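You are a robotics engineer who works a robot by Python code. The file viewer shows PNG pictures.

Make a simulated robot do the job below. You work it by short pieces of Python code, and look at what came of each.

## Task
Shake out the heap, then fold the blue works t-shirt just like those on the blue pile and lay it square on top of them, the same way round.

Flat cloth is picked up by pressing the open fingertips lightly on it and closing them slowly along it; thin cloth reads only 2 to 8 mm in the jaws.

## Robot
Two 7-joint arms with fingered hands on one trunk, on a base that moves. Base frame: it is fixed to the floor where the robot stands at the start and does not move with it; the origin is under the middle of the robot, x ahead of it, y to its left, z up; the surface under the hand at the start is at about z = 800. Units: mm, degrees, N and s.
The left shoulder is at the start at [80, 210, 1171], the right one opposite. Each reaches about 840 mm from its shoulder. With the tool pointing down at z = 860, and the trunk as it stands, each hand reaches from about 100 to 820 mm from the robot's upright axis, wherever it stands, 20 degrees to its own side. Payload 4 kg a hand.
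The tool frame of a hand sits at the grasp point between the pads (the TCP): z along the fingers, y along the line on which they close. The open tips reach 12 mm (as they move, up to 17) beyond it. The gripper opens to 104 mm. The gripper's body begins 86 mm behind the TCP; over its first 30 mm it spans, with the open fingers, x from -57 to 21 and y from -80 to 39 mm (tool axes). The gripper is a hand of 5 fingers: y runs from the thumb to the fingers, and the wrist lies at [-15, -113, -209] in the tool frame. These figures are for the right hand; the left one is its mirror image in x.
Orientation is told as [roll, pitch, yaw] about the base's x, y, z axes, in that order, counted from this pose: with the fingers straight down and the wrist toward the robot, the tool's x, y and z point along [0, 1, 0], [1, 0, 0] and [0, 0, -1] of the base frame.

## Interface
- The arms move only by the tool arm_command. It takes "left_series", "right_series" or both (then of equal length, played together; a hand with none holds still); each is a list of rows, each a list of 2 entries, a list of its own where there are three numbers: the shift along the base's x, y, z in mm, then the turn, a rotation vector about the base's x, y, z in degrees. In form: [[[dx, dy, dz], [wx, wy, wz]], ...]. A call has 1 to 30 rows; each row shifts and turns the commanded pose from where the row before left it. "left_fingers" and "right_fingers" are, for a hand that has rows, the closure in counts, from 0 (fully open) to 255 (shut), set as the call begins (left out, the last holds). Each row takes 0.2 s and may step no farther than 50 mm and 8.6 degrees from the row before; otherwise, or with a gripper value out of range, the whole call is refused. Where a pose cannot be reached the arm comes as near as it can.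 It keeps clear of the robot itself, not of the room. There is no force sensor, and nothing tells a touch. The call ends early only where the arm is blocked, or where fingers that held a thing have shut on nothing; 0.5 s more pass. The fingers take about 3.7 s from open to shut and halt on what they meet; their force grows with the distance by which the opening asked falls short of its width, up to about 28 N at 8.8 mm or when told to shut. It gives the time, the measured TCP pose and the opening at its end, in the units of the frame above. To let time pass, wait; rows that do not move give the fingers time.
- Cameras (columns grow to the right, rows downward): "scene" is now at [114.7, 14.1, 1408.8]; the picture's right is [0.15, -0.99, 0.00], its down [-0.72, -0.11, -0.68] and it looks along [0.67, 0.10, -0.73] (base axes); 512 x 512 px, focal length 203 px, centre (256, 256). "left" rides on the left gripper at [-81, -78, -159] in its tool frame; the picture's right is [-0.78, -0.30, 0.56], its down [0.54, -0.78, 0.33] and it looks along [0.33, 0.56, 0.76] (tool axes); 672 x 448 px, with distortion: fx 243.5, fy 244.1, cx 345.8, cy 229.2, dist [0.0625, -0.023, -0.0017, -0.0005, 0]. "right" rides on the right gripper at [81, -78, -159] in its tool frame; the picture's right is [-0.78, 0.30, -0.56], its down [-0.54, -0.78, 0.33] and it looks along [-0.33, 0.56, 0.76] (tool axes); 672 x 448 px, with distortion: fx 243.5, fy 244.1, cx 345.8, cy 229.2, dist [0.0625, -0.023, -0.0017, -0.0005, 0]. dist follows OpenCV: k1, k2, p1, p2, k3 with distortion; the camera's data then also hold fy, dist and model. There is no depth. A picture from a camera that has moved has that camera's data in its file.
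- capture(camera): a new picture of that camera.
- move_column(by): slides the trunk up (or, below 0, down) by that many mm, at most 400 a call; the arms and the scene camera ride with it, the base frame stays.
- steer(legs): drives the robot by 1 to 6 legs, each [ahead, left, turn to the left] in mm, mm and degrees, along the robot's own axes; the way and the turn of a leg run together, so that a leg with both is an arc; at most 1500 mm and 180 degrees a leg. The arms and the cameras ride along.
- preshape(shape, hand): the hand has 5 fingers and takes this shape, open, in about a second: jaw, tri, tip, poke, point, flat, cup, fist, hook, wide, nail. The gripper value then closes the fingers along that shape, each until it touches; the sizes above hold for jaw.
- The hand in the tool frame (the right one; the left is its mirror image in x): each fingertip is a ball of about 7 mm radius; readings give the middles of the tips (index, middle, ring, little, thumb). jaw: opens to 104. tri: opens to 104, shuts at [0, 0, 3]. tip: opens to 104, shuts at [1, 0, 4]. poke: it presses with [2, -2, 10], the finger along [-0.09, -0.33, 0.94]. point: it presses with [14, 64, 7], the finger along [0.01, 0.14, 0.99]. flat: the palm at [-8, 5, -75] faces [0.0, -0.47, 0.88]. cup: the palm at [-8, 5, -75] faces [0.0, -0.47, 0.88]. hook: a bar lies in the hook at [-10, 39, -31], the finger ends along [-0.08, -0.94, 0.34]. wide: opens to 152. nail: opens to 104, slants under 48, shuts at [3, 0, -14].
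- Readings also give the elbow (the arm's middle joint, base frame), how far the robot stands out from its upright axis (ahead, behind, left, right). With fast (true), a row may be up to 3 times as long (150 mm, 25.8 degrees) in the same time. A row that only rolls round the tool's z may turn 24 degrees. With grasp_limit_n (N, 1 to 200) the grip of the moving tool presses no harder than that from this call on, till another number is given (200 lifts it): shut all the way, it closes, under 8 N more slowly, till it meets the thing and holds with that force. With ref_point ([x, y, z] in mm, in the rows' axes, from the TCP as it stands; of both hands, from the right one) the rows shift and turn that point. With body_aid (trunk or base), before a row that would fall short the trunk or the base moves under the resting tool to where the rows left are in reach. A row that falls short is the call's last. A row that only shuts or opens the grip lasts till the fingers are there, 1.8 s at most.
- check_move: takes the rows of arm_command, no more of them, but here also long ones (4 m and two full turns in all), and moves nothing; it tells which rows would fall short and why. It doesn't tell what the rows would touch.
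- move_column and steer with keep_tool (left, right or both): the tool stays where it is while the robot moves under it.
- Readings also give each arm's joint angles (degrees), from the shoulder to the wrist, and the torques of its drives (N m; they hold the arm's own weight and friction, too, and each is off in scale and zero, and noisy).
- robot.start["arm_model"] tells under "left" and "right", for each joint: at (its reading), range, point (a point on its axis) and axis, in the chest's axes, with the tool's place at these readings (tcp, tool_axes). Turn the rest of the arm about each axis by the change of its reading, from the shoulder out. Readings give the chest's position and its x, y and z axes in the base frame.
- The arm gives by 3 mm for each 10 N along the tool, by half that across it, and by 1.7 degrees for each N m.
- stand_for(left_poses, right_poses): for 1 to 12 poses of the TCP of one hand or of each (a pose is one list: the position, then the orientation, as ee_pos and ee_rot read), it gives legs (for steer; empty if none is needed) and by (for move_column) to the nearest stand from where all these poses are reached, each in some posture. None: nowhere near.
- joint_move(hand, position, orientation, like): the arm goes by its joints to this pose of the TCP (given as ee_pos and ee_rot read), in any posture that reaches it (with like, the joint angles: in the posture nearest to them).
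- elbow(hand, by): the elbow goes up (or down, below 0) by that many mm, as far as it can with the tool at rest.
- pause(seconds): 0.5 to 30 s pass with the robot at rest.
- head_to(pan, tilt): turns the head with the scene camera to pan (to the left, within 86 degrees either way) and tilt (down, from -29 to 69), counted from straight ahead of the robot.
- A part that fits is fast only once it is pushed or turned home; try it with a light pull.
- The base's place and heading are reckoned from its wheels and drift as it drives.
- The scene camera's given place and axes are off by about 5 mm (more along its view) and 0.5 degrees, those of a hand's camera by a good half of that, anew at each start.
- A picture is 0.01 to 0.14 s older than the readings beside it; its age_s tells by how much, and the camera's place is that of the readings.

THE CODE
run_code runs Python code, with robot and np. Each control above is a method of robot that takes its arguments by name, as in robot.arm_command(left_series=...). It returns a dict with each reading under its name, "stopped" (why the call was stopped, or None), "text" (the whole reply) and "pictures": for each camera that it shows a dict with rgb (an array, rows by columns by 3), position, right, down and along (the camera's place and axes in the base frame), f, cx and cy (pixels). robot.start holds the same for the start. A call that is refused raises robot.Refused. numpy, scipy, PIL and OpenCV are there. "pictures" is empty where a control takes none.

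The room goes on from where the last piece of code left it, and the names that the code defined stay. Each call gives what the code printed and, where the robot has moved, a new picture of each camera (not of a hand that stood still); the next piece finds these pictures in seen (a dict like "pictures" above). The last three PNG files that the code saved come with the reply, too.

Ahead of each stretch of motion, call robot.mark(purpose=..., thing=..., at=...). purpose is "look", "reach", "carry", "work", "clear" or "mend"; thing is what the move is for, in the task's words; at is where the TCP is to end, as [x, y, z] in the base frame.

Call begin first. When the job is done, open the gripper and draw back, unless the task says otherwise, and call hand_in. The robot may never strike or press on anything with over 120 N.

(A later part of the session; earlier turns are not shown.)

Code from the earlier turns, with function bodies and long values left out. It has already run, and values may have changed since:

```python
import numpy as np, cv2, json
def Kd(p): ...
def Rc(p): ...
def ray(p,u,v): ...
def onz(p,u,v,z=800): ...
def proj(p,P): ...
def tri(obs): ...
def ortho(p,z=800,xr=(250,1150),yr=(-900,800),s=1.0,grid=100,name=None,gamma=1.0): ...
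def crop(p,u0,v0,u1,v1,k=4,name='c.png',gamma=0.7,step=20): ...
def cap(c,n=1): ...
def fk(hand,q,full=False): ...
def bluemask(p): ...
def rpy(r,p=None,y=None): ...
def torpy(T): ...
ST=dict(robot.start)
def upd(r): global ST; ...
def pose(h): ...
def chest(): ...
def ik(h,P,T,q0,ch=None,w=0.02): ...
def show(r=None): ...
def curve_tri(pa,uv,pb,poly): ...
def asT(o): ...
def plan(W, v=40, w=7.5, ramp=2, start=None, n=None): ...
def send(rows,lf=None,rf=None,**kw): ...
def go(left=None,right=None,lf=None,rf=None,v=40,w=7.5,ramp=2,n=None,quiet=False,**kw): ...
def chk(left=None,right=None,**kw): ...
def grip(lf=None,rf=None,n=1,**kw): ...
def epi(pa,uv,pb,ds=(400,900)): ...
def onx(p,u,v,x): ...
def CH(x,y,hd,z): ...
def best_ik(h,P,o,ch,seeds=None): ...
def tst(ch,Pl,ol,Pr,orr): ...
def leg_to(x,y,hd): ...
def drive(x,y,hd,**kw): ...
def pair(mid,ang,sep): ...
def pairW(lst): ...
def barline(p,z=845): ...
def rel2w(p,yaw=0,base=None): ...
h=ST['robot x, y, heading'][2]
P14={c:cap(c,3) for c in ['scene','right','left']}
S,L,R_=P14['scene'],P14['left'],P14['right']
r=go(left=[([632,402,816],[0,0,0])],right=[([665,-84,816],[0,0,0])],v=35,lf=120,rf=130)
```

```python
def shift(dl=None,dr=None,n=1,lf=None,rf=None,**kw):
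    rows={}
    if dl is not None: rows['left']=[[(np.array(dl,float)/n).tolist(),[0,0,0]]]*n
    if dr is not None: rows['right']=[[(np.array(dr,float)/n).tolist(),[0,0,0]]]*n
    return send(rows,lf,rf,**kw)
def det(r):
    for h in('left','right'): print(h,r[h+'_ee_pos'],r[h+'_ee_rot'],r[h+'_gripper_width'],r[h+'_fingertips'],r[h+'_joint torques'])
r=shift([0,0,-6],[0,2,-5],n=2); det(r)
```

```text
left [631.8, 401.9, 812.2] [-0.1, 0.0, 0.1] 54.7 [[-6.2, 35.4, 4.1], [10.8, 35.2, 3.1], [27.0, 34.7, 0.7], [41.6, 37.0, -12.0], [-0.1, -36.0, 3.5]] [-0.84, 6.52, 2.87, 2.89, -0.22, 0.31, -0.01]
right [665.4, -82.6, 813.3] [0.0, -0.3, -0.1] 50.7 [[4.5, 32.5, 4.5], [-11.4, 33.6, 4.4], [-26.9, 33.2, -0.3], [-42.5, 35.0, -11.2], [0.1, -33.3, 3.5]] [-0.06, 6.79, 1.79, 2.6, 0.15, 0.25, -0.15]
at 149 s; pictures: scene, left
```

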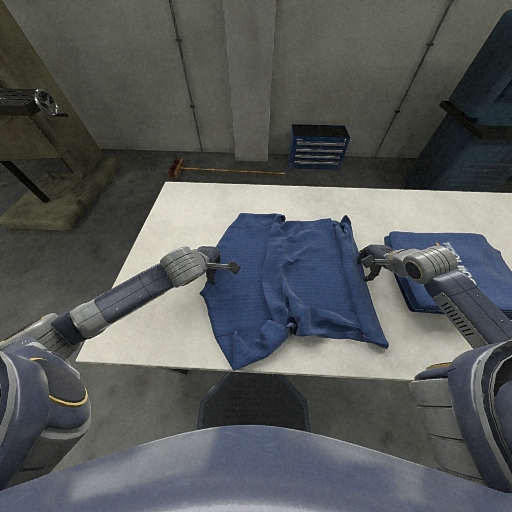

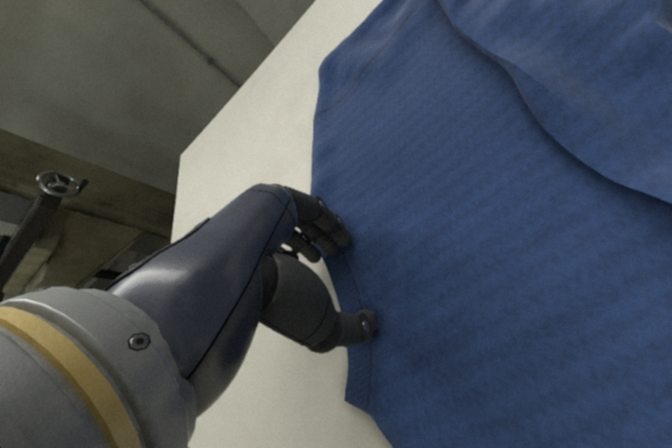

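```python
r=grip(lf=255,n=4); det(r)
a=cap('left'); crop(a,260,170,460,370,4,'a.png',gamma=0.55)
robot.mark(purpose='work',thing='draw the t-shirt flat',at=[655,570,835])
r=go(left=[([633,410,835],[0,0,0]),([645,490,845],[0,0,0])],v=20); det(r)
```

```text
left [631.8, 401.5, 813.7] [0.0, -0.2, 0.0] 0.0 [[-7.1, 0.3, 2.9], [6.5, 3.8, 3.6], [26.6, 0.2, 0.1], [42.7, 2.2, -12.2], [2.3, -4.8, 3.1]] [-0.36, 6.37, 1.56, 1.79, -0.23, 0.09, -0.06]
right [665.1, -82.5, 813.7] [0.1, -0.4, 0.0] 50.7 [[6.5, 33.0, 4.1], [-11.4, 33.6, 4.4], [-26.9, 33.2, -0.3], [-42.5, 35.0, -11.2], [0.1, -33.3, 3.5]] [-0.62, 7.09, 1.95, 1.96, -0.15, 0.13, -0.12]
t 156.2 stopped: None base [192.4, 255.6, 2.9] chest z 1156.5
  left [644.8, 490.0, 841.5] [-0.1, 0.1, 0.0] w 0.0 q [68.6, 55.1, -94.2, 114.3, 32.0, -72.2, 42.4] elb [319.0, 709.0, 986.0]
  right [665.6, -82.3, 813.7] [0.1, -0.4, 0.0] w 51.0 q [91.4, 60.0, -98.4, 105.4, 44.9, -55.6, 23.7] elb [272.0, -213.1, 1009.0]
left [644.8, 490.0, 841.5] [-0.1, 0.1, 0.0] 0.0 [[-8.7, -0.2, 2.6], [11.9, 6.2, 6.4], [26.3, 4.3, -0.4], [42.6, 6.0, -13.2], [4.4, -0.1, 0.6]] [-0.44, 7.42, 3.94, 2.88, -0.69, 0.6, 0.0]
right [665.6, -82.3, 813.7] [0.1, -0.4, 0.0] 51.0 [[5.6, 32.1, 4.2], [-11.4, 33.6, 4.4], [-26.9, 33.2, -0.3], [-42.5, 35.0, -11.2], [-0.5, -34.6, 3.1]] [-0.62, 6.96, 1.63, 2.45, 0.04, 0.06, -0.11]
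at 156 s; pictures: scene, left, a.png
```

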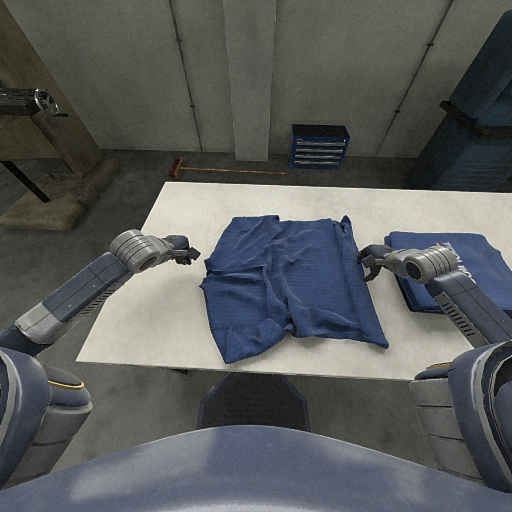

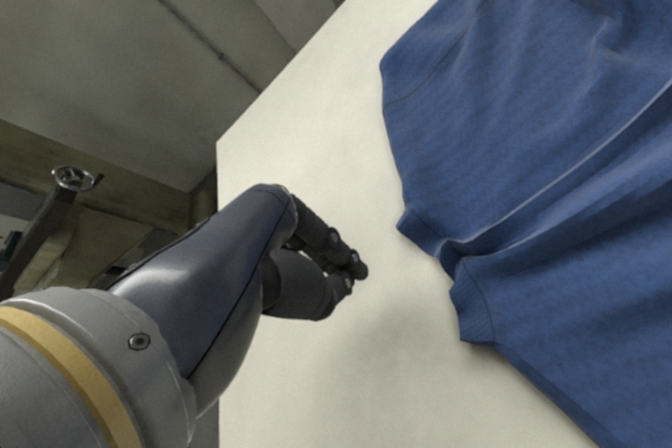

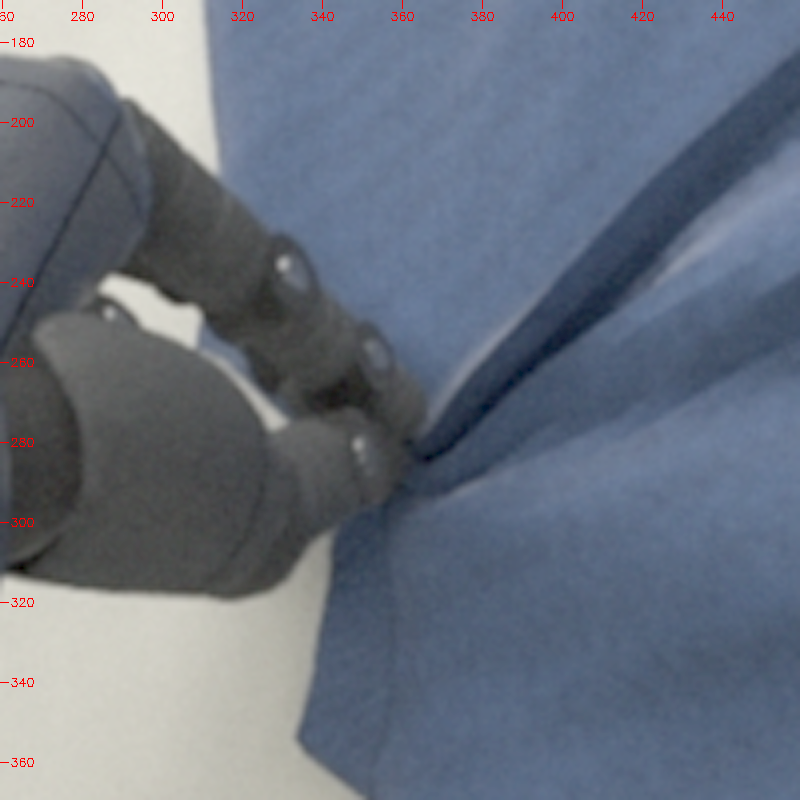

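```python
P15={c:cap(c,4) for c in ['scene','left']}
crop(P15['left'],370,100,672,400,4,'c1.png',gamma=0.5)
ortho(P15['scene'],xr=(300,1000),yr=(-200,600),s=1.6,name='o1.png',gamma=0.6)
ortho(P15['left'],z=803,xr=(450,900),yr=(150,600),s=2.4,grid=50,name='o2.png',gamma=0.55)
```

```text
at 156 s; pictures: c1.png, o1.png, o2.png
```

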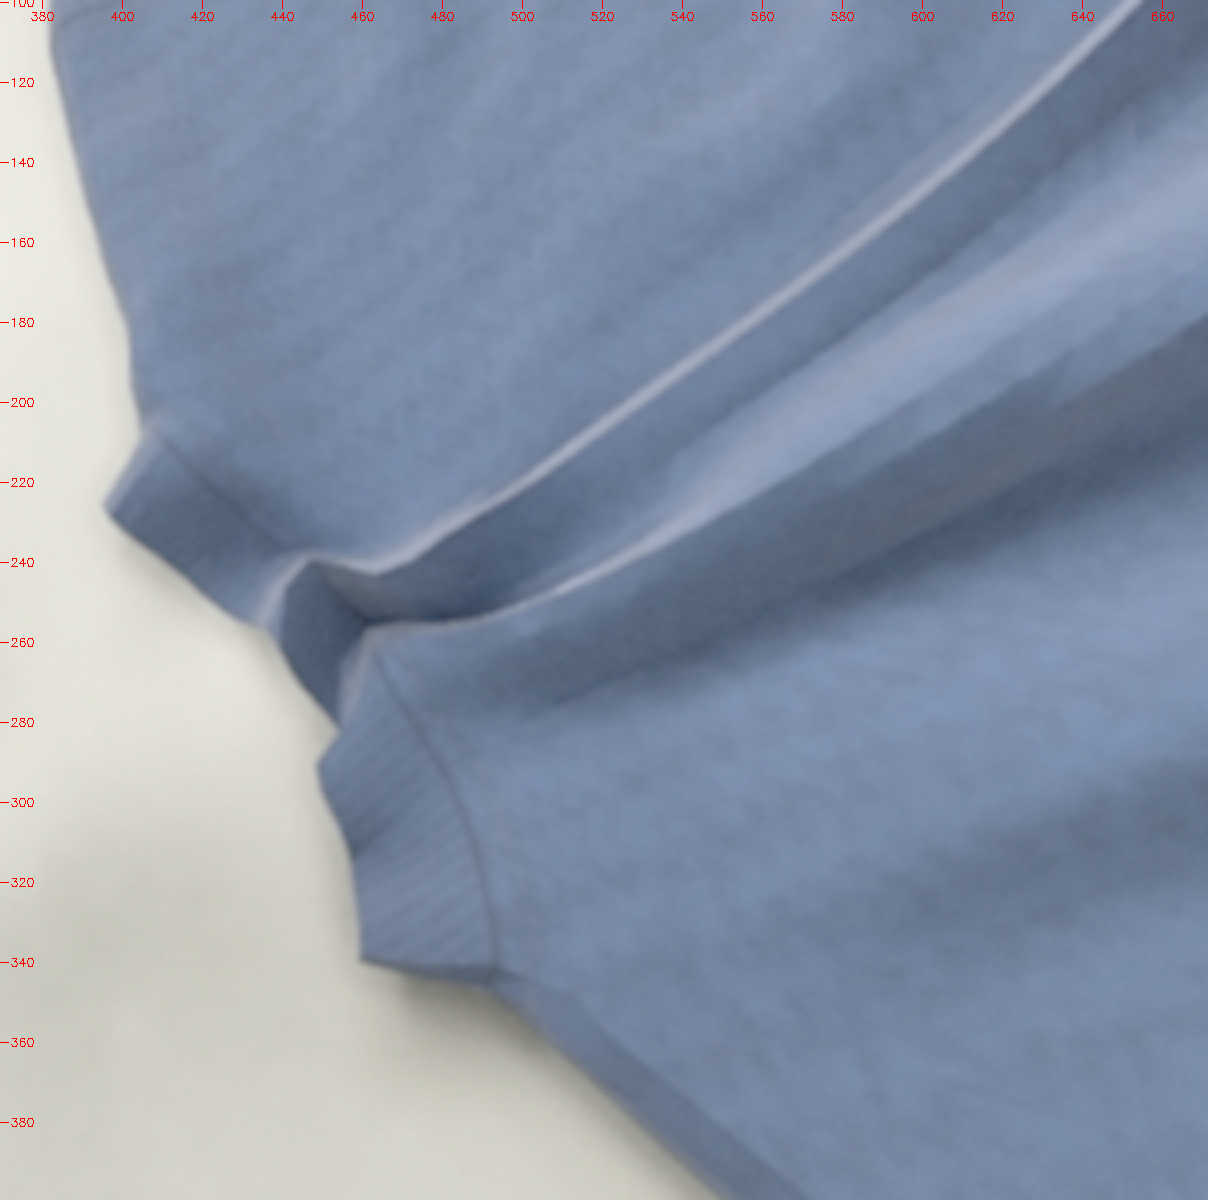

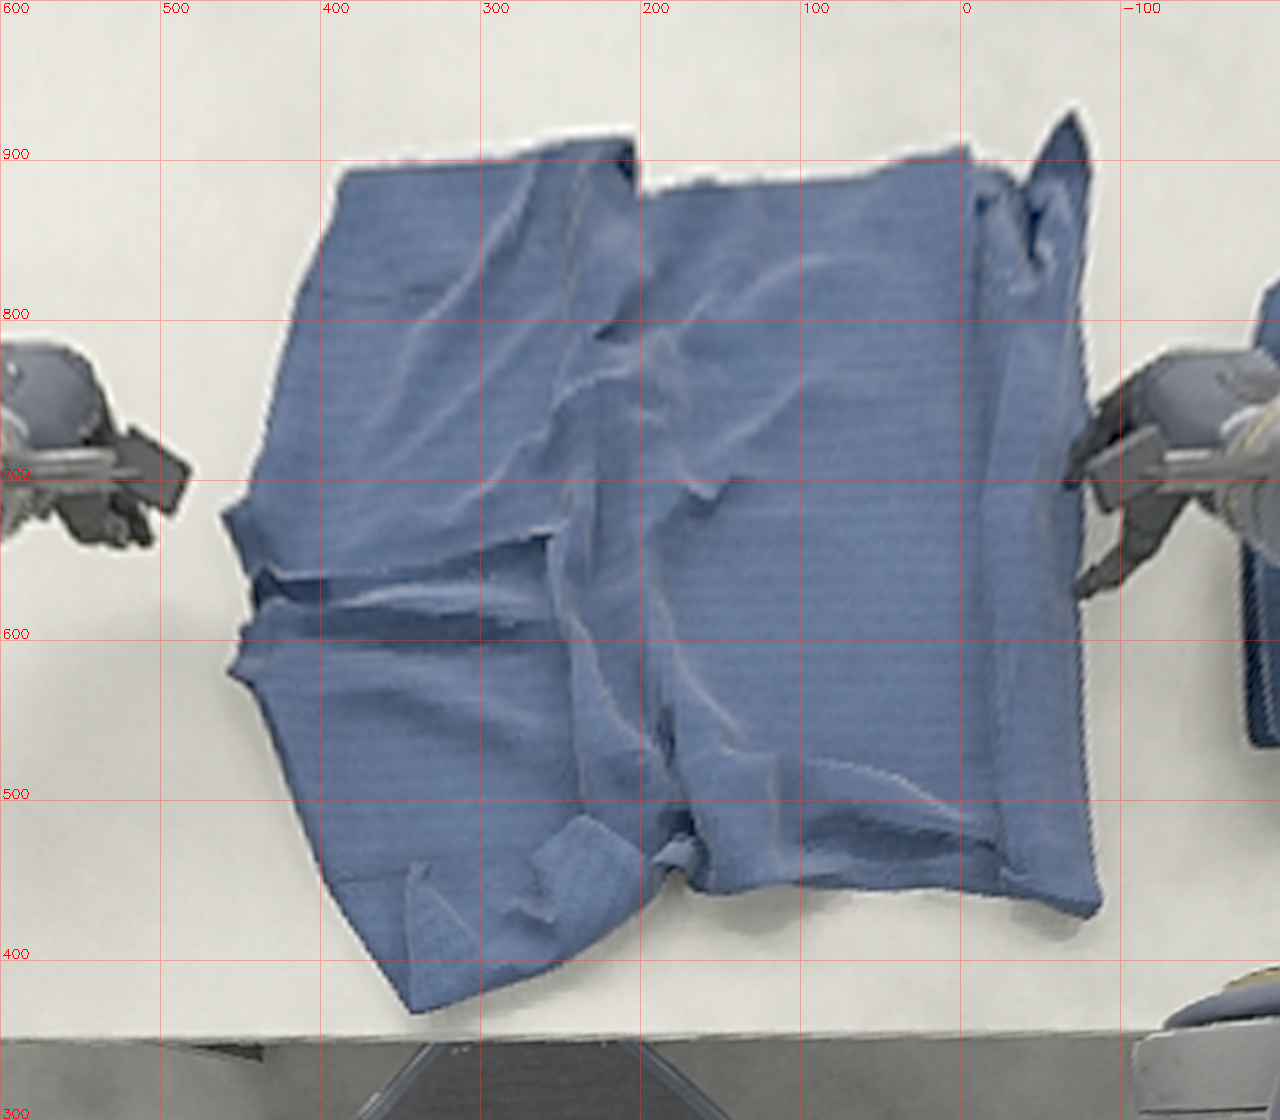

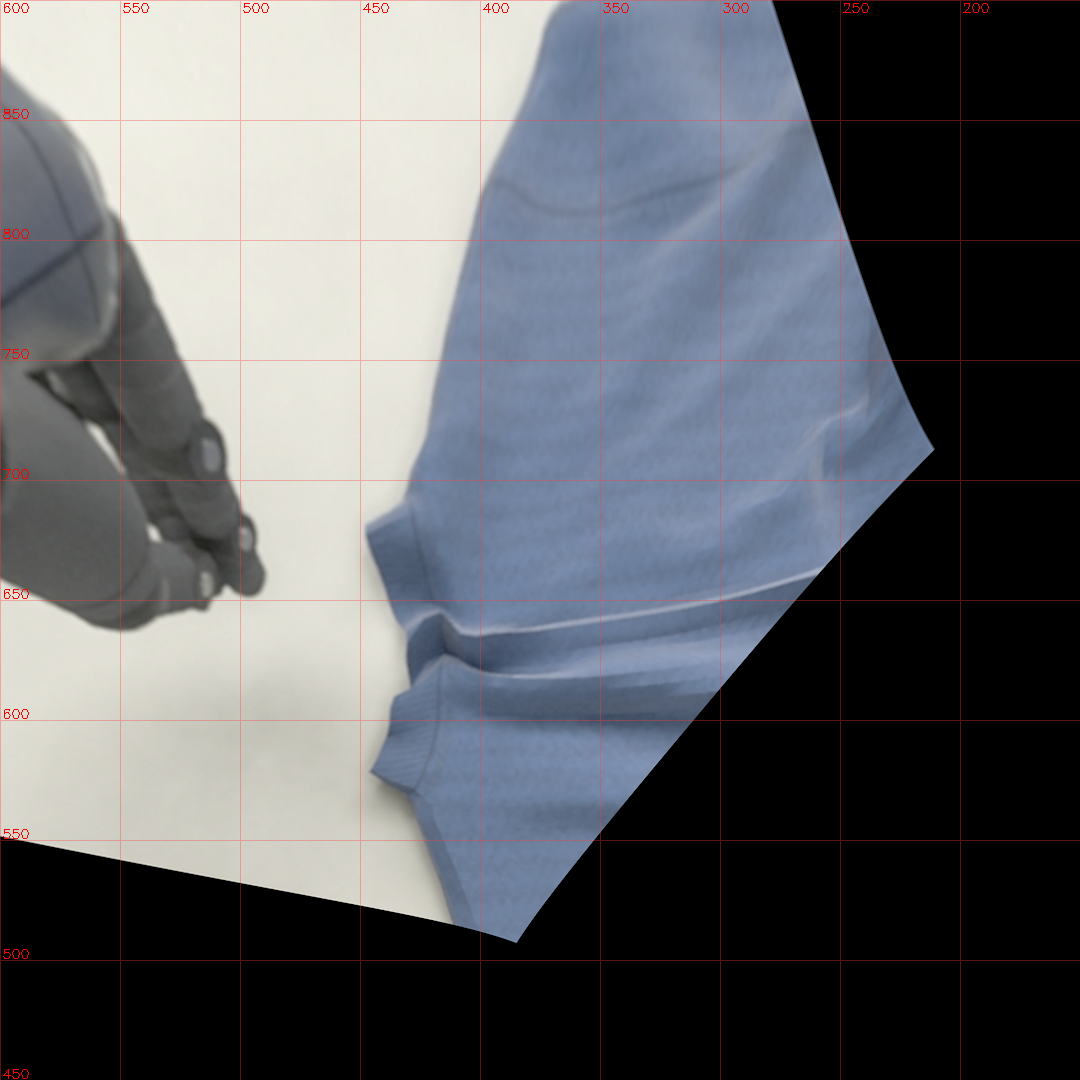

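```python
OFF={'left':np.zeros(3),'right':np.array([0,0,-3.2])}   # commanded minus measured while pressing
robot.mark(purpose='mend',thing='collar of the t-shirt',at=[630,406,812])
r=go(left=[([632,420,842],[0,0,0]),([630,406,828],[0,0,0]),([630,406,810.5],[0,0,0])],v=22,lf=245); det(r)
r=grip(lf=110,n=2); det(r)
a=cap('left'); crop(a,260,140,560,400,3,'a.png',gamma=0.55)
robot.mark(purpose='work',thing='draw the t-shirt flat',at=[655,590,812])
r=shift(dl=[12,90,0],n=8); det(r)
```

```text
t 158.1 stopped: None base [192.4, 255.6, 2.9] chest z 1156.7
  left [630.6, 405.5, 812.5] [-0.1, -0.2, 0.0] w 5.8 q [55.5, 48.6, -99.4, 114.2, 17.8, -77.8, 56.5] elb [362.0, 673.0, 961.0]
  right [665.2, -82.5, 813.4] [0.1, -0.3, -0.1] w 51.3 q [91.3, 60.0, -98.4, 105.4, 44.9, -55.6, 23.7] elb [272.0, -213.1, 1009.0]
left [630.6, 405.5, 812.5] [-0.1, -0.2, 0.0] 5.8 [[-6.2, 9.1, 4.0], [11.5, 8.0, 2.7], [26.7, 9.2, 0.2], [42.8, 11.9, -12.0], [-0.5, -10.2, 3.0]] [0.63, 6.48, 1.93, 2.34, -0.15, -0.1, -0.09]
right [665.2, -82.5, 813.4] [0.1, -0.3, -0.1] 51.3 [[6.0, 33.3, 4.1], [-11.4, 33.6, 4.4], [-26.9, 33.2, -0.3], [-42.5, 35.0, -11.2], [-1.1, -33.5, 3.3]] [-0.54, 6.75, 1.87, 2.27, -0.18, 0.21, -0.12]
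left [630.6, 405.6, 811.9] [0.0, -0.2, 0.0] 25.2 [[-4.6, 12.2, 1.9], [10.9, 20.3, 2.5], [27.2, 16.1, 0.0], [43.8, 18.6, -12.6], [-1.2, -11.3, 0.5]] [-0.45, 6.8, 1.8, 2.43, -0.09, 0.11, -0.03]
right [665.5, -82.7, 813.7] [0.1, -0.4, -0.1] 51.0 [[6.0, 33.3, 4.1], [-11.4, 33.6, 4.4], [-26.9, 33.2, -0.3], [-42.5, 35.0, -11.2], [-1.1, -33.5, 3.3]] [-0.34, 6.43, 1.46, 2.47, -0.07, 0.16, -0.13]
left [642.6, 493.6, 812.7] [-0.3, -0.1, -0.1] 21.8 [[-6.0, 13.7, 3.1], [10.1, 17.7, 2.7], [27.6, 11.0, 0.2], [43.7, 13.2, -11.7], [-0.6, -19.1, 2.4]] [0.89, 7.55, 2.94, 2.0, -0.66, -0.1, -0.06]
right [665.7, -81.9, 813.2] [0.1, -0.3, 0.0] 51.7 [[6.0, 33.3, 4.1], [-11.4, 33.6, 4.4], [-26.9, 33.2, -0.3], [-42.5, 35.0, -11.2], [-0.2, -32.6, 2.3]] [0.49, 6.98, 1.79, 2.56, -0.32, 0.04, -0.14]
at 163 s; pictures: scene, left, a.png
```

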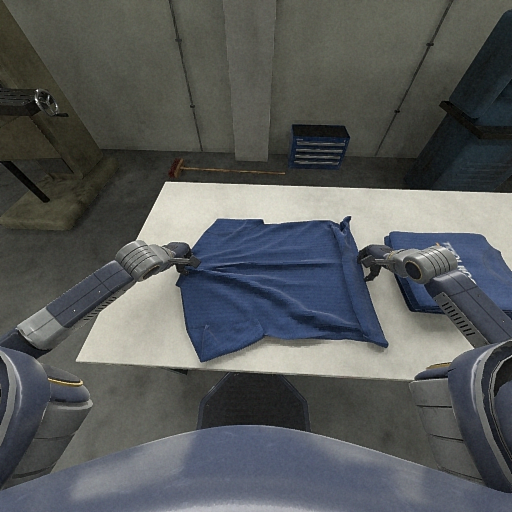

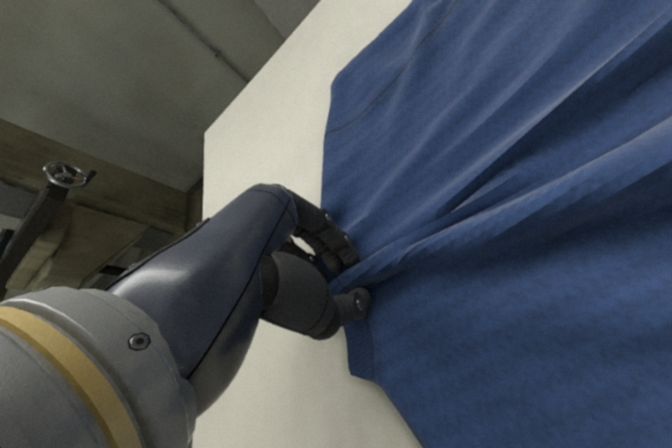

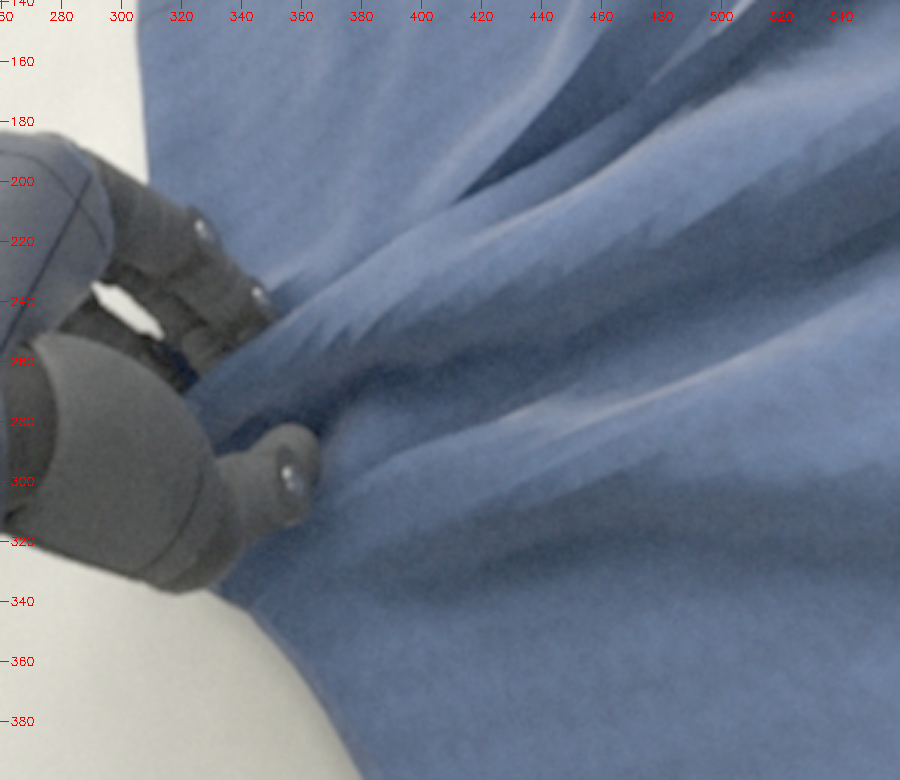

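```python
P16={c:cap(c,3) for c in ['scene','right']}
ortho(P16['scene'],xr=(300,1000),yr=(-200,700),s=1.5,name='o1.png',gamma=0.6)
crop(P16['right'],100,0,460,448,3,'c1.png',gamma=0.55)
```

```text
at 163 s; pictures: o1.png, c1.png
```

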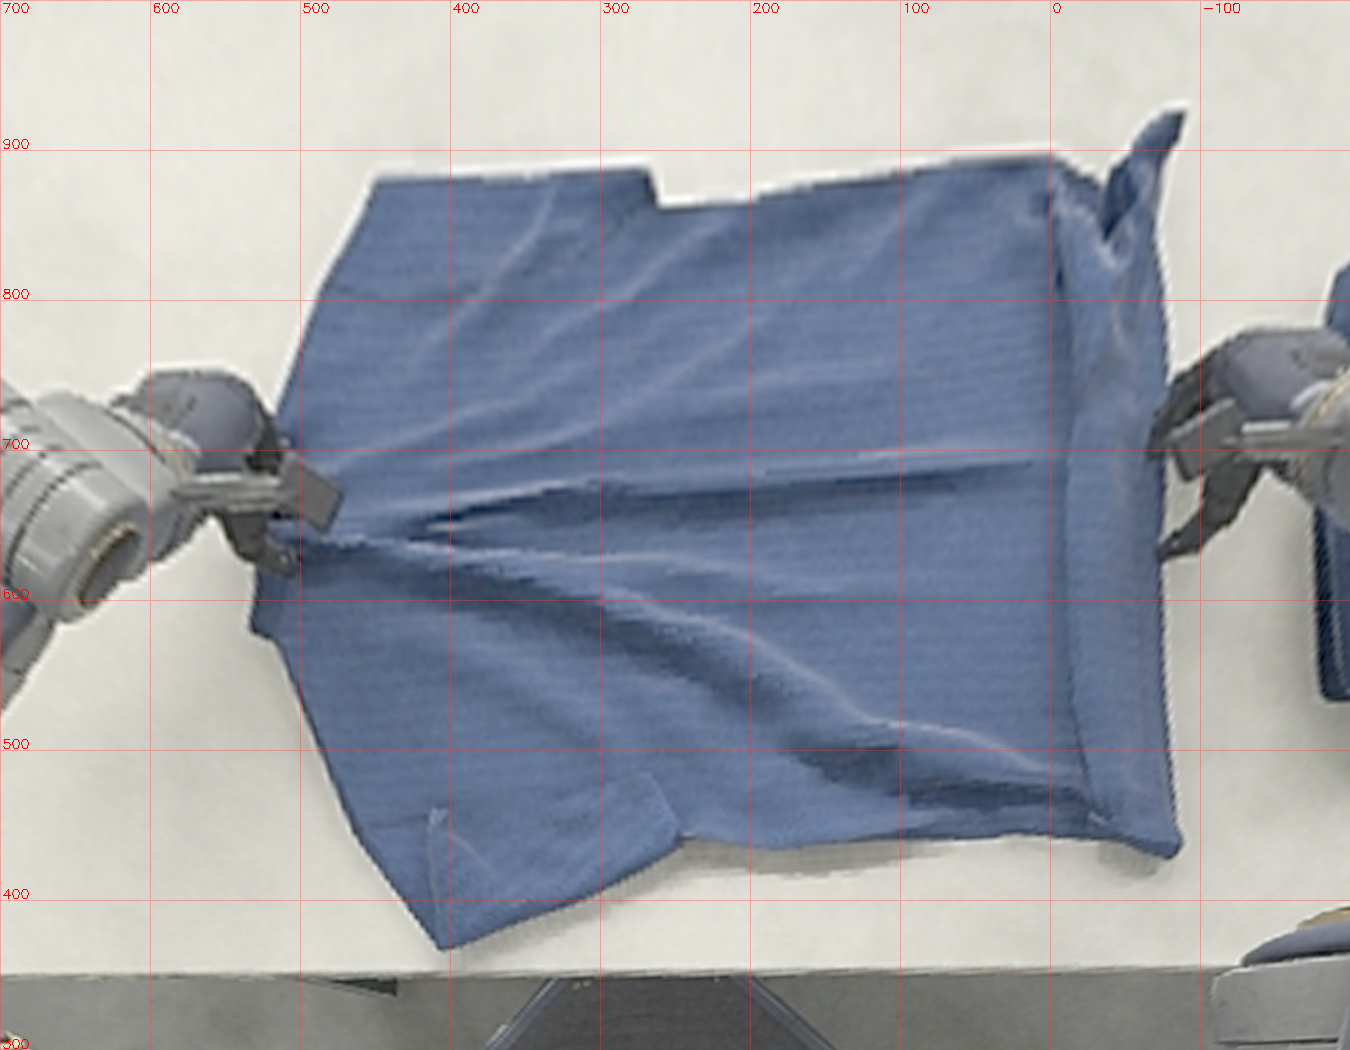

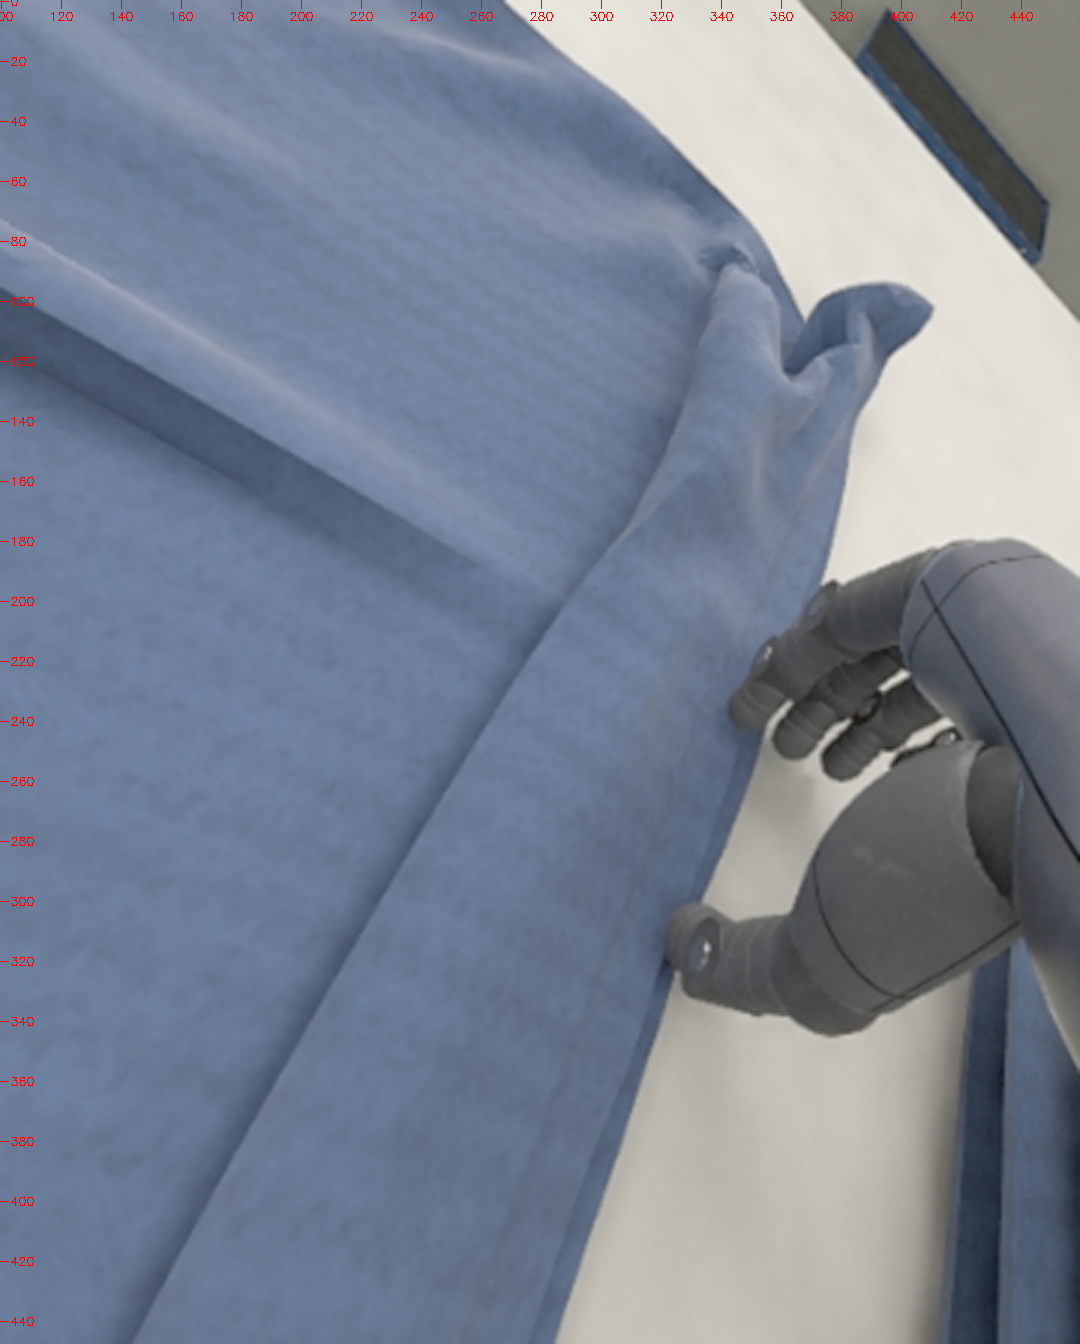

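```python
r=shift(dl=[12,60,0],n=7); det(r)
P16={c:cap(c,2) for c in ['scene','right']}
ortho(P16['scene'],xr=(300,1000),yr=(-200,700),s=1.5,name='o1.png',gamma=0.6)
```

```text
left [654.8, 554.7, 812.8] [-0.2, -0.2, -0.1] 19.0 [[-7.2, 13.0, 2.9], [11.3, 15.4, 3.0], [27.1, 9.8, -0.4], [43.0, 11.7, -11.8], [0.0, -17.8, 3.6]] [0.56, 8.57, 2.63, 1.1, -0.5, -0.14, -0.04]
right [665.4, -81.6, 813.5] [0.1, -0.2, 0.1] 51.3 [[6.0, 33.3, 4.1], [-11.4, 33.6, 4.4], [-26.9, 33.2, -0.3], [-42.5, 35.0, -11.2], [0.3, -33.1, 2.6]] [0.48, 7.02, 1.8, 2.28, -0.35, 0.0, -0.16]
at 164 s; pictures: scene, left, o1.png
```

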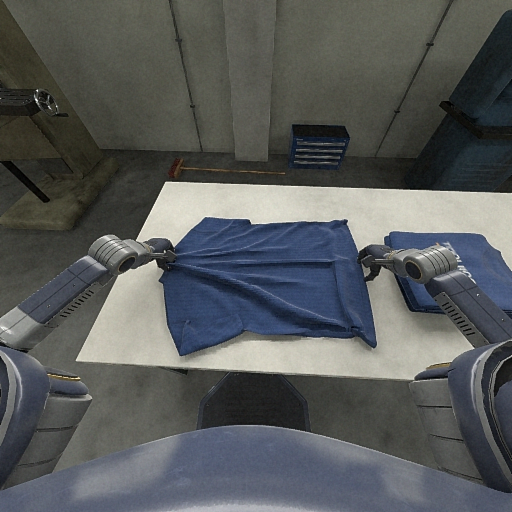

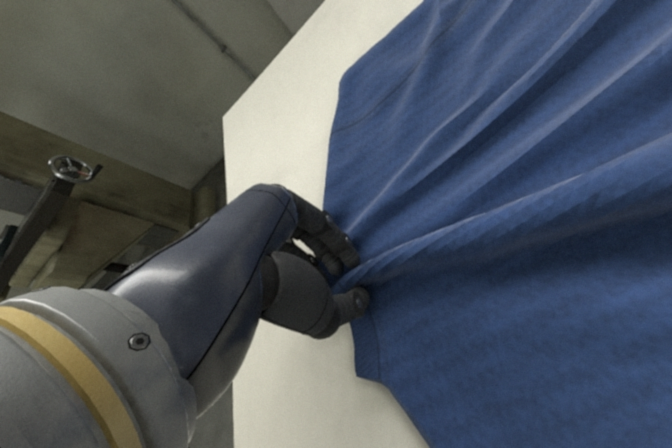

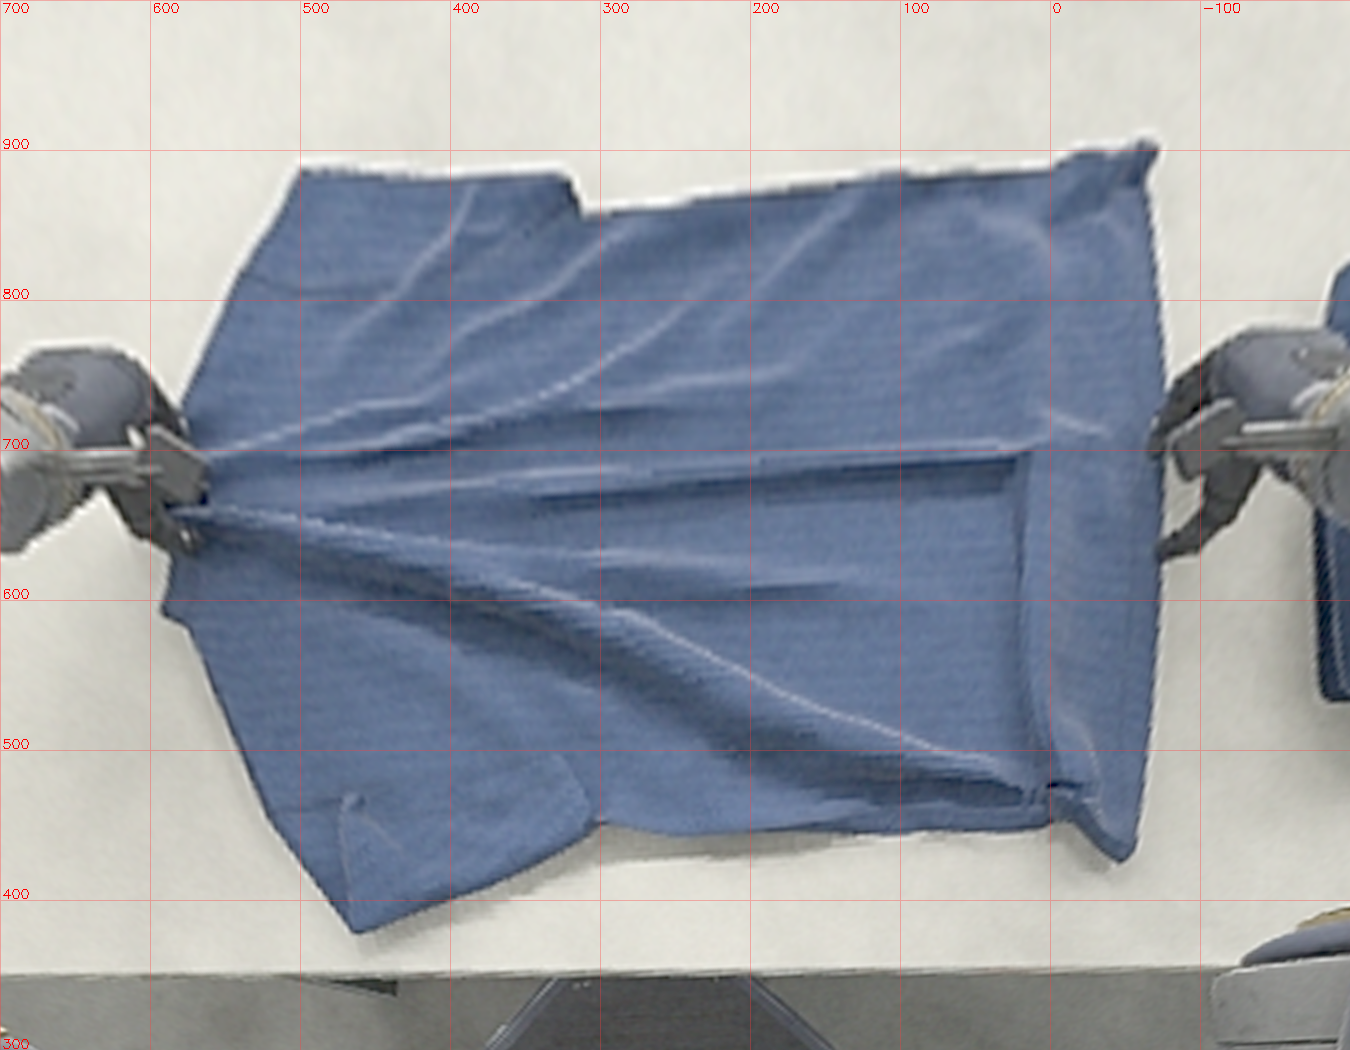

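```python
r=shift(dl=[3,28,0],n=4); det(r)
P16={c:cap(c,2) for c in ['scene','right']}
ortho(P16['scene'],xr=(300,1000),yr=(-200,700),s=1.5,name='o1.png',gamma=0.6)
crop(P16['right'],0,0,460,448,2,'c1.png',gamma=0.55)
```

```text
left [657.8, 581.7, 812.8] [-0.2, -0.2, -0.2] 17.3 [[-5.8, 11.9, 3.3], [10.4, 14.0, 2.5], [26.9, 8.7, 0.3], [42.2, 10.9, -12.0], [0.0, -17.8, 3.6]] [0.99, 9.06, 3.09, 0.44, -0.64, -0.08, -0.11]
right [665.4, -81.9, 813.1] [0.1, -0.2, 0.0] 51.3 [[5.9, 32.0, 2.9], [-11.4, 33.6, 4.4], [-26.9, 33.2, -0.3], [-42.5, 35.0, -11.2], [0.3, -33.1, 2.6]] [-0.42, 7.87, 2.12, 2.09, -0.1, -0.08, -0.16]
at 166 s; pictures: scene, left, o1.png, c1.png
```

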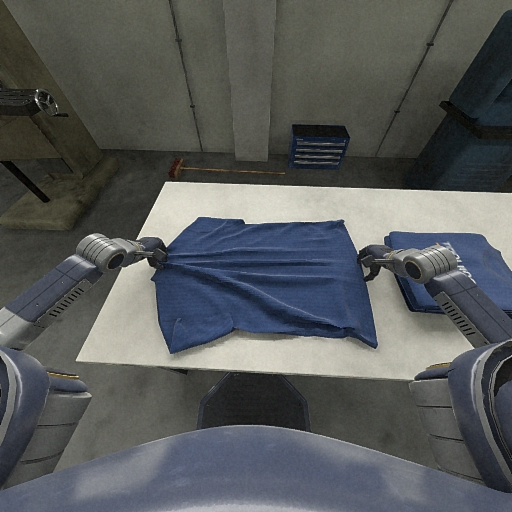

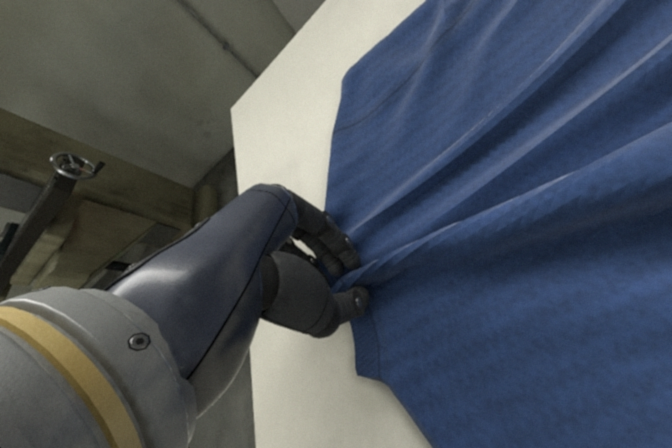

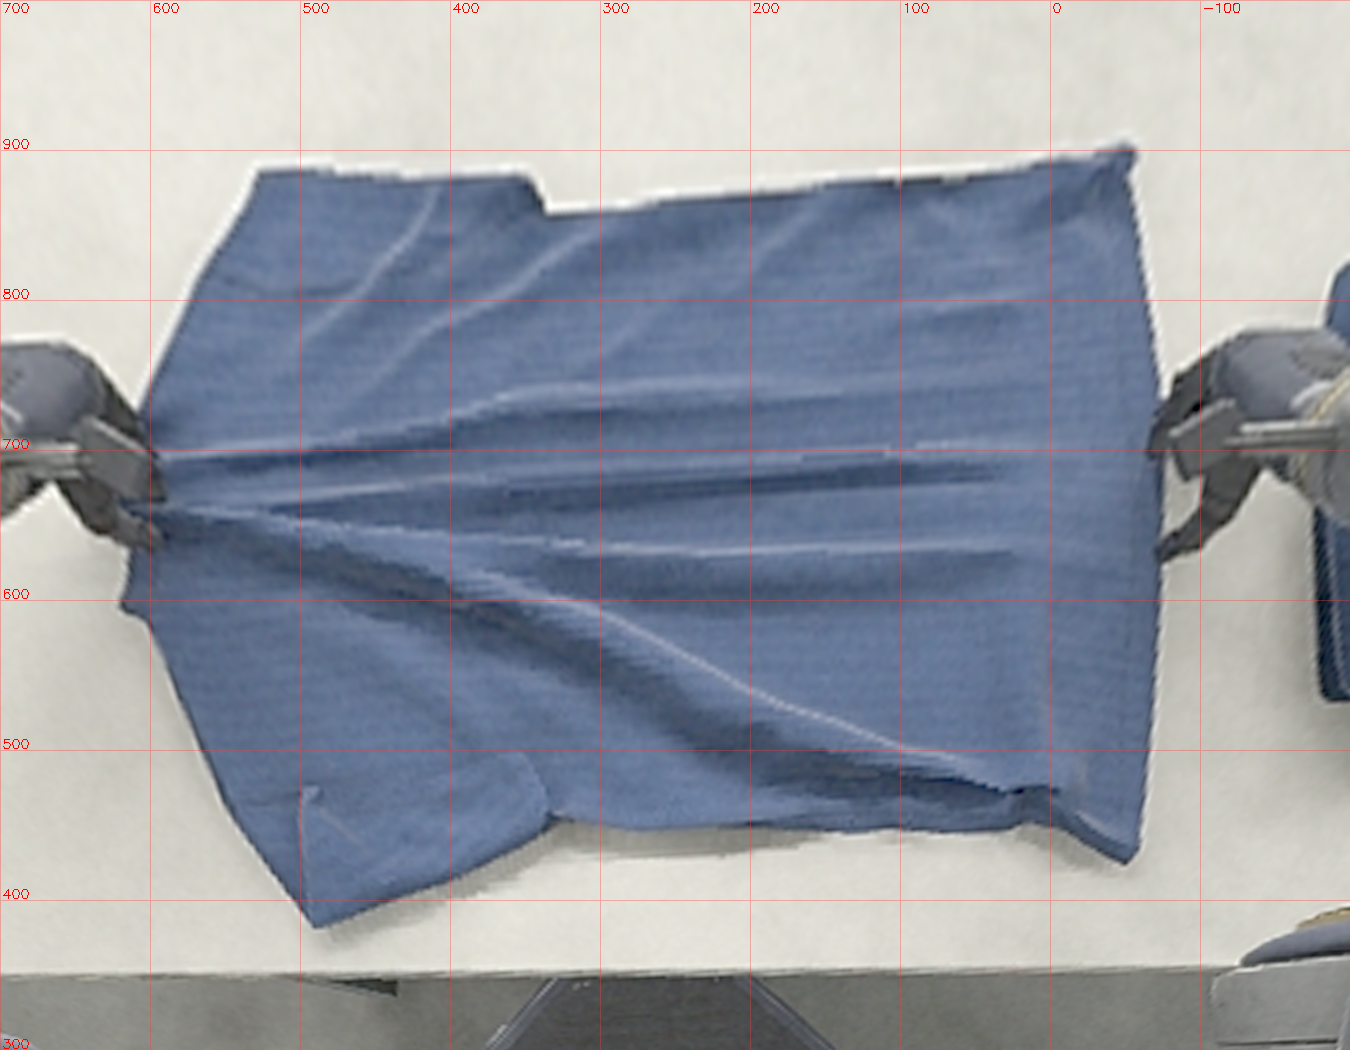

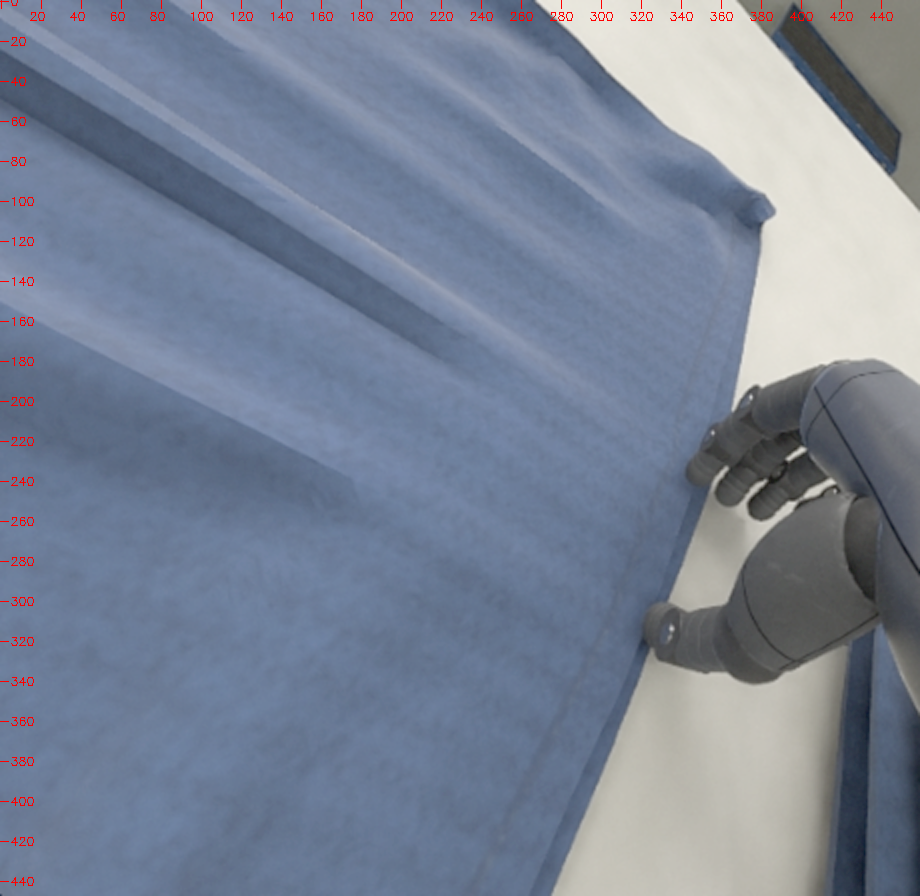

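```python
for b in [(175,420,0,1156),(170,400,10,1156),(160,380,20,1180)]:
    ch=CH(*b); print(b)
    tst(ch,[482,540,811],[0,0,-63],[797,558,811],[0,0,62])
    tst(ch,[490,400,1090],[0,-20,-60],[870,400,1090],[0,-25,55])
    tst(ch,[500,600,815],[0,0,-70],[880,600,815],[-15,0,62])
```

```text
(175, 420, 0, 1156)
 L [482, 540, 811] [0, 0, -63] [  75.2   72.2 -121.8  126.7   58.5  -40.3   -3.8] err 0.0 elb [ 313.  913. 1075.]
 R [797, 558, 811] [0, 0, 62] [-16.3  65.6 -41.7  27.6  57.2 -55.2 -34.5] err 0.0 elb [ 515.  272. 1019.]
 L [490, 400, 1090] [0, -20, -60] [ 27.1  71.1 -47.3 134.5  69.7 -87.4  32.4] err 0.0 elb [ 498.  770. 1047.]
 R [870, 400, 1090] [0, -25, 55] [ 10.   75.9 -30.5  51.3  70.2 -68.4 -34.7] err 0.0 elb [ 536.  150. 1067.]
 L [500, 600, 815] [0, 0, -70] [  91.3   57.4 -107.6  119.1   77.9  -63.7  -43.1] err 0.0 elb [ 231.  885. 1000.]
 R [880, 600, 815] [-15, 0, 62] [-28.8  75.2 -38.2   4.   49.3 -37.1 -42.2] err 30.5 elb [ 512.  336. 1065.]
(170, 400, 10, 1156)
 L [482, 540, 811] [0, 0, -63] [  67.2   59.5 -109.7  119.    65.9  -54.2  -19.4] err 0.0 elb [ 253.  880. 1011.]
 R [797, 558, 811] [0, 0, 62] [ -1.9  60.9 -47.7  41.   55.2 -57.  -25.4] err 0.0 elb [539. 245. 999.]
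 L [490, 400, 1090] [0, -20, -60] [ 21.5  69.5 -48.9 127.7  71.6 -82.7  22.4] err 0.0 elb [ 441.  777. 1040.]
 R [870, 400, 1090] [0, -25, 55] [ 22.7  72.1 -32.   62.   68.5 -70.1 -28.5] err 0.0 elb [ 557.  135. 1048.]
 L [500, 600, 815] [0, 0, -70] [ 74.8  46.1 -93.7 110.7  74.4 -76.2 -47.6] err 0.0 elb [213. 838. 950.]
 R [880, 600, 815] [-15, 0, 62] [-20.4  75.2 -37.6   4.   47.  -38.9 -39.6] err 9.9 elb [ 538.  341. 1065.]
(160, 380, 20, 1180)
 L [482, 540, 811] [0, 0, -63] [ 54.7  47.3 -98.8 106.8  66.4 -63.2 -33.3] err 0.0 elb [204. 825. 980.]
 R [797, 558, 811] [0, 0, 62] [ 10.5  56.1 -50.3  46.8  52.9 -55.6 -22.4] err 0.0 elb [ 549.  235. 1002.]
 L [490, 400, 1090] [0, -20, -60] [ 16.4  64.3 -53.1 120.6  71.6 -77.1   9.4] err 0.0 elb [ 368.  775. 1040.]
 R [870, 400, 1090] [0, -25, 55] [ 35.1  66.1 -32.9  70.   66.7 -70.3 -26.6] err 0.0 elb [ 563.  130. 1043.]
 L [500, 600, 815] [0, 0, -70] [ 53.8  37.3 -78.3  97.7  68.8 -82.9 -56.7] err 0.0 elb [195. 782. 940.]
 R [880, 600, 815] [-15, 0, 62] [ -9.2  72.3 -57.3   7.6  63.  -37.6 -35.6] err 0.0 elb [ 562.  333. 1079.]
at 166 s; pictures: none, as the robot has not moved
```

```python
def w2rel(p,base):
    x,y,h=base; c,s=np.cos(np.radians(h)),np.sin(np.radians(h)); d=np.array(p[:2])-[x,y]
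    return [c*d[0]+s*d[1],-s*d[0]+c*d[1],p[2]]
B=(185,400,15); h=ST['robot x, y, heading'][2]
Lp=rel2w(w2rel([482,540,920],B)); Rp=rel2w(w2rel([797,550,920],B)); print(Lp,Rp)
W=dict(left=[([657,582,880],[0,0,-5]),(Lp,[0,0,-63-15+h])],right=[([668,-78,880],[0,0,3]),(Rp,[0,0,62-15+h])])
chk(**W)
```

```text
[np.float64(512.1482201238412), np.float64(330.2329399637698), 920] [np.float64(822.2461253318404), np.float64(273.980925016652), 920]
every row is in reach
left fingertips at the last pose, as now bent (base frame): [[509.0, 320.0, 915.0], [526.0, 322.0, 915.0], [540.0, 331.0, 918.0], [556.0, 333.0, 930.0], [507.0, 350.0, 915.0]]
right fingertips at the last pose, as now bent (base frame): [[839.0, 303.0, 915.0], [852.0, 292.0, 914.0], [864.0, 281.0, 918.0], [878.0, 272.0, 930.0], [801.0, 248.0, 915.0]]
at 166 s; pictures: scene
```

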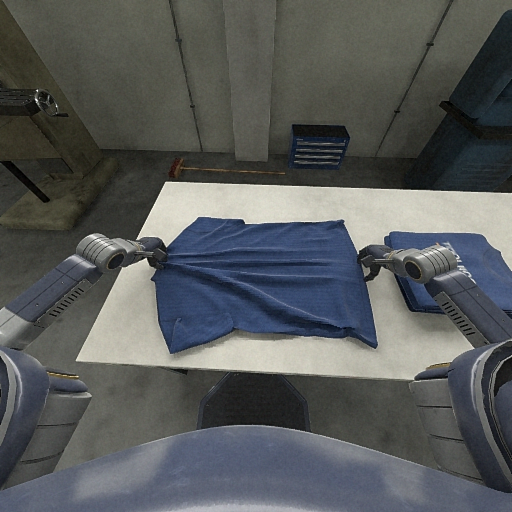

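```python
robot.mark(purpose='reach',thing='shoulders of the t-shirt',at=[797,558,812])
r=go(**W,v=38,lf=0,rf=0)
r=drive(185,400,14.5)
P17={c:cap(c,3) for c in ['scene','right','left']}
ortho(P17['scene'],xr=(300,1000),yr=(-200,750),s=1.4,name='o1.png',gamma=0.6)
ortho(P17['right'],z=803,xr=(550,1000),yr=(300,750),s=2,grid=50,name='o2.png',gamma=0.55)
ortho(P17['left'],z=803,xr=(330,780),yr=(250,700),s=2,grid=50,name='o3.png',gamma=0.55)
```

```text
t 170.3 stopped: None base [192.3, 255.6, 2.9] chest z 1156.1
  left [512.3, 332.4, 917.8] [0.0, 0.3, -74.9] w 103.7 q [54.8, 75.2, -90.0, 126.1, 82.9, -62.2, -8.6] elb [397.0, 725.0, 1080.0]
  right [822.2, 273.5, 917.4] [0.1, 0.2, 49.9] w 96.6 q [18.8, 79.7, -79.1, 62.5, 79.1, -57.9, -5.4] elb [562.0, -49.0, 1099.0]
t 172.3 stopped: None base [180.9, 391.7, 14.9] chest z 1156.1
  left [480.2, 536.4, 917.7] [0.0, 0.2, -62.9] w 103.7 q [54.8, 75.2, -90.1, 126.1, 82.9, -62.2, -8.6] elb [287.0, 895.0, 1080.0]
  right [796.0, 542.8, 917.5] [0.1, 0.3, 61.9] w 96.6 q [18.7, 79.7, -79.1, 62.4, 79.2, -58.0, -5.5] elb [608.0, 172.0, 1099.0]
at 176 s; pictures: scene, right, left, o1.png, o2.png, o3.png
```

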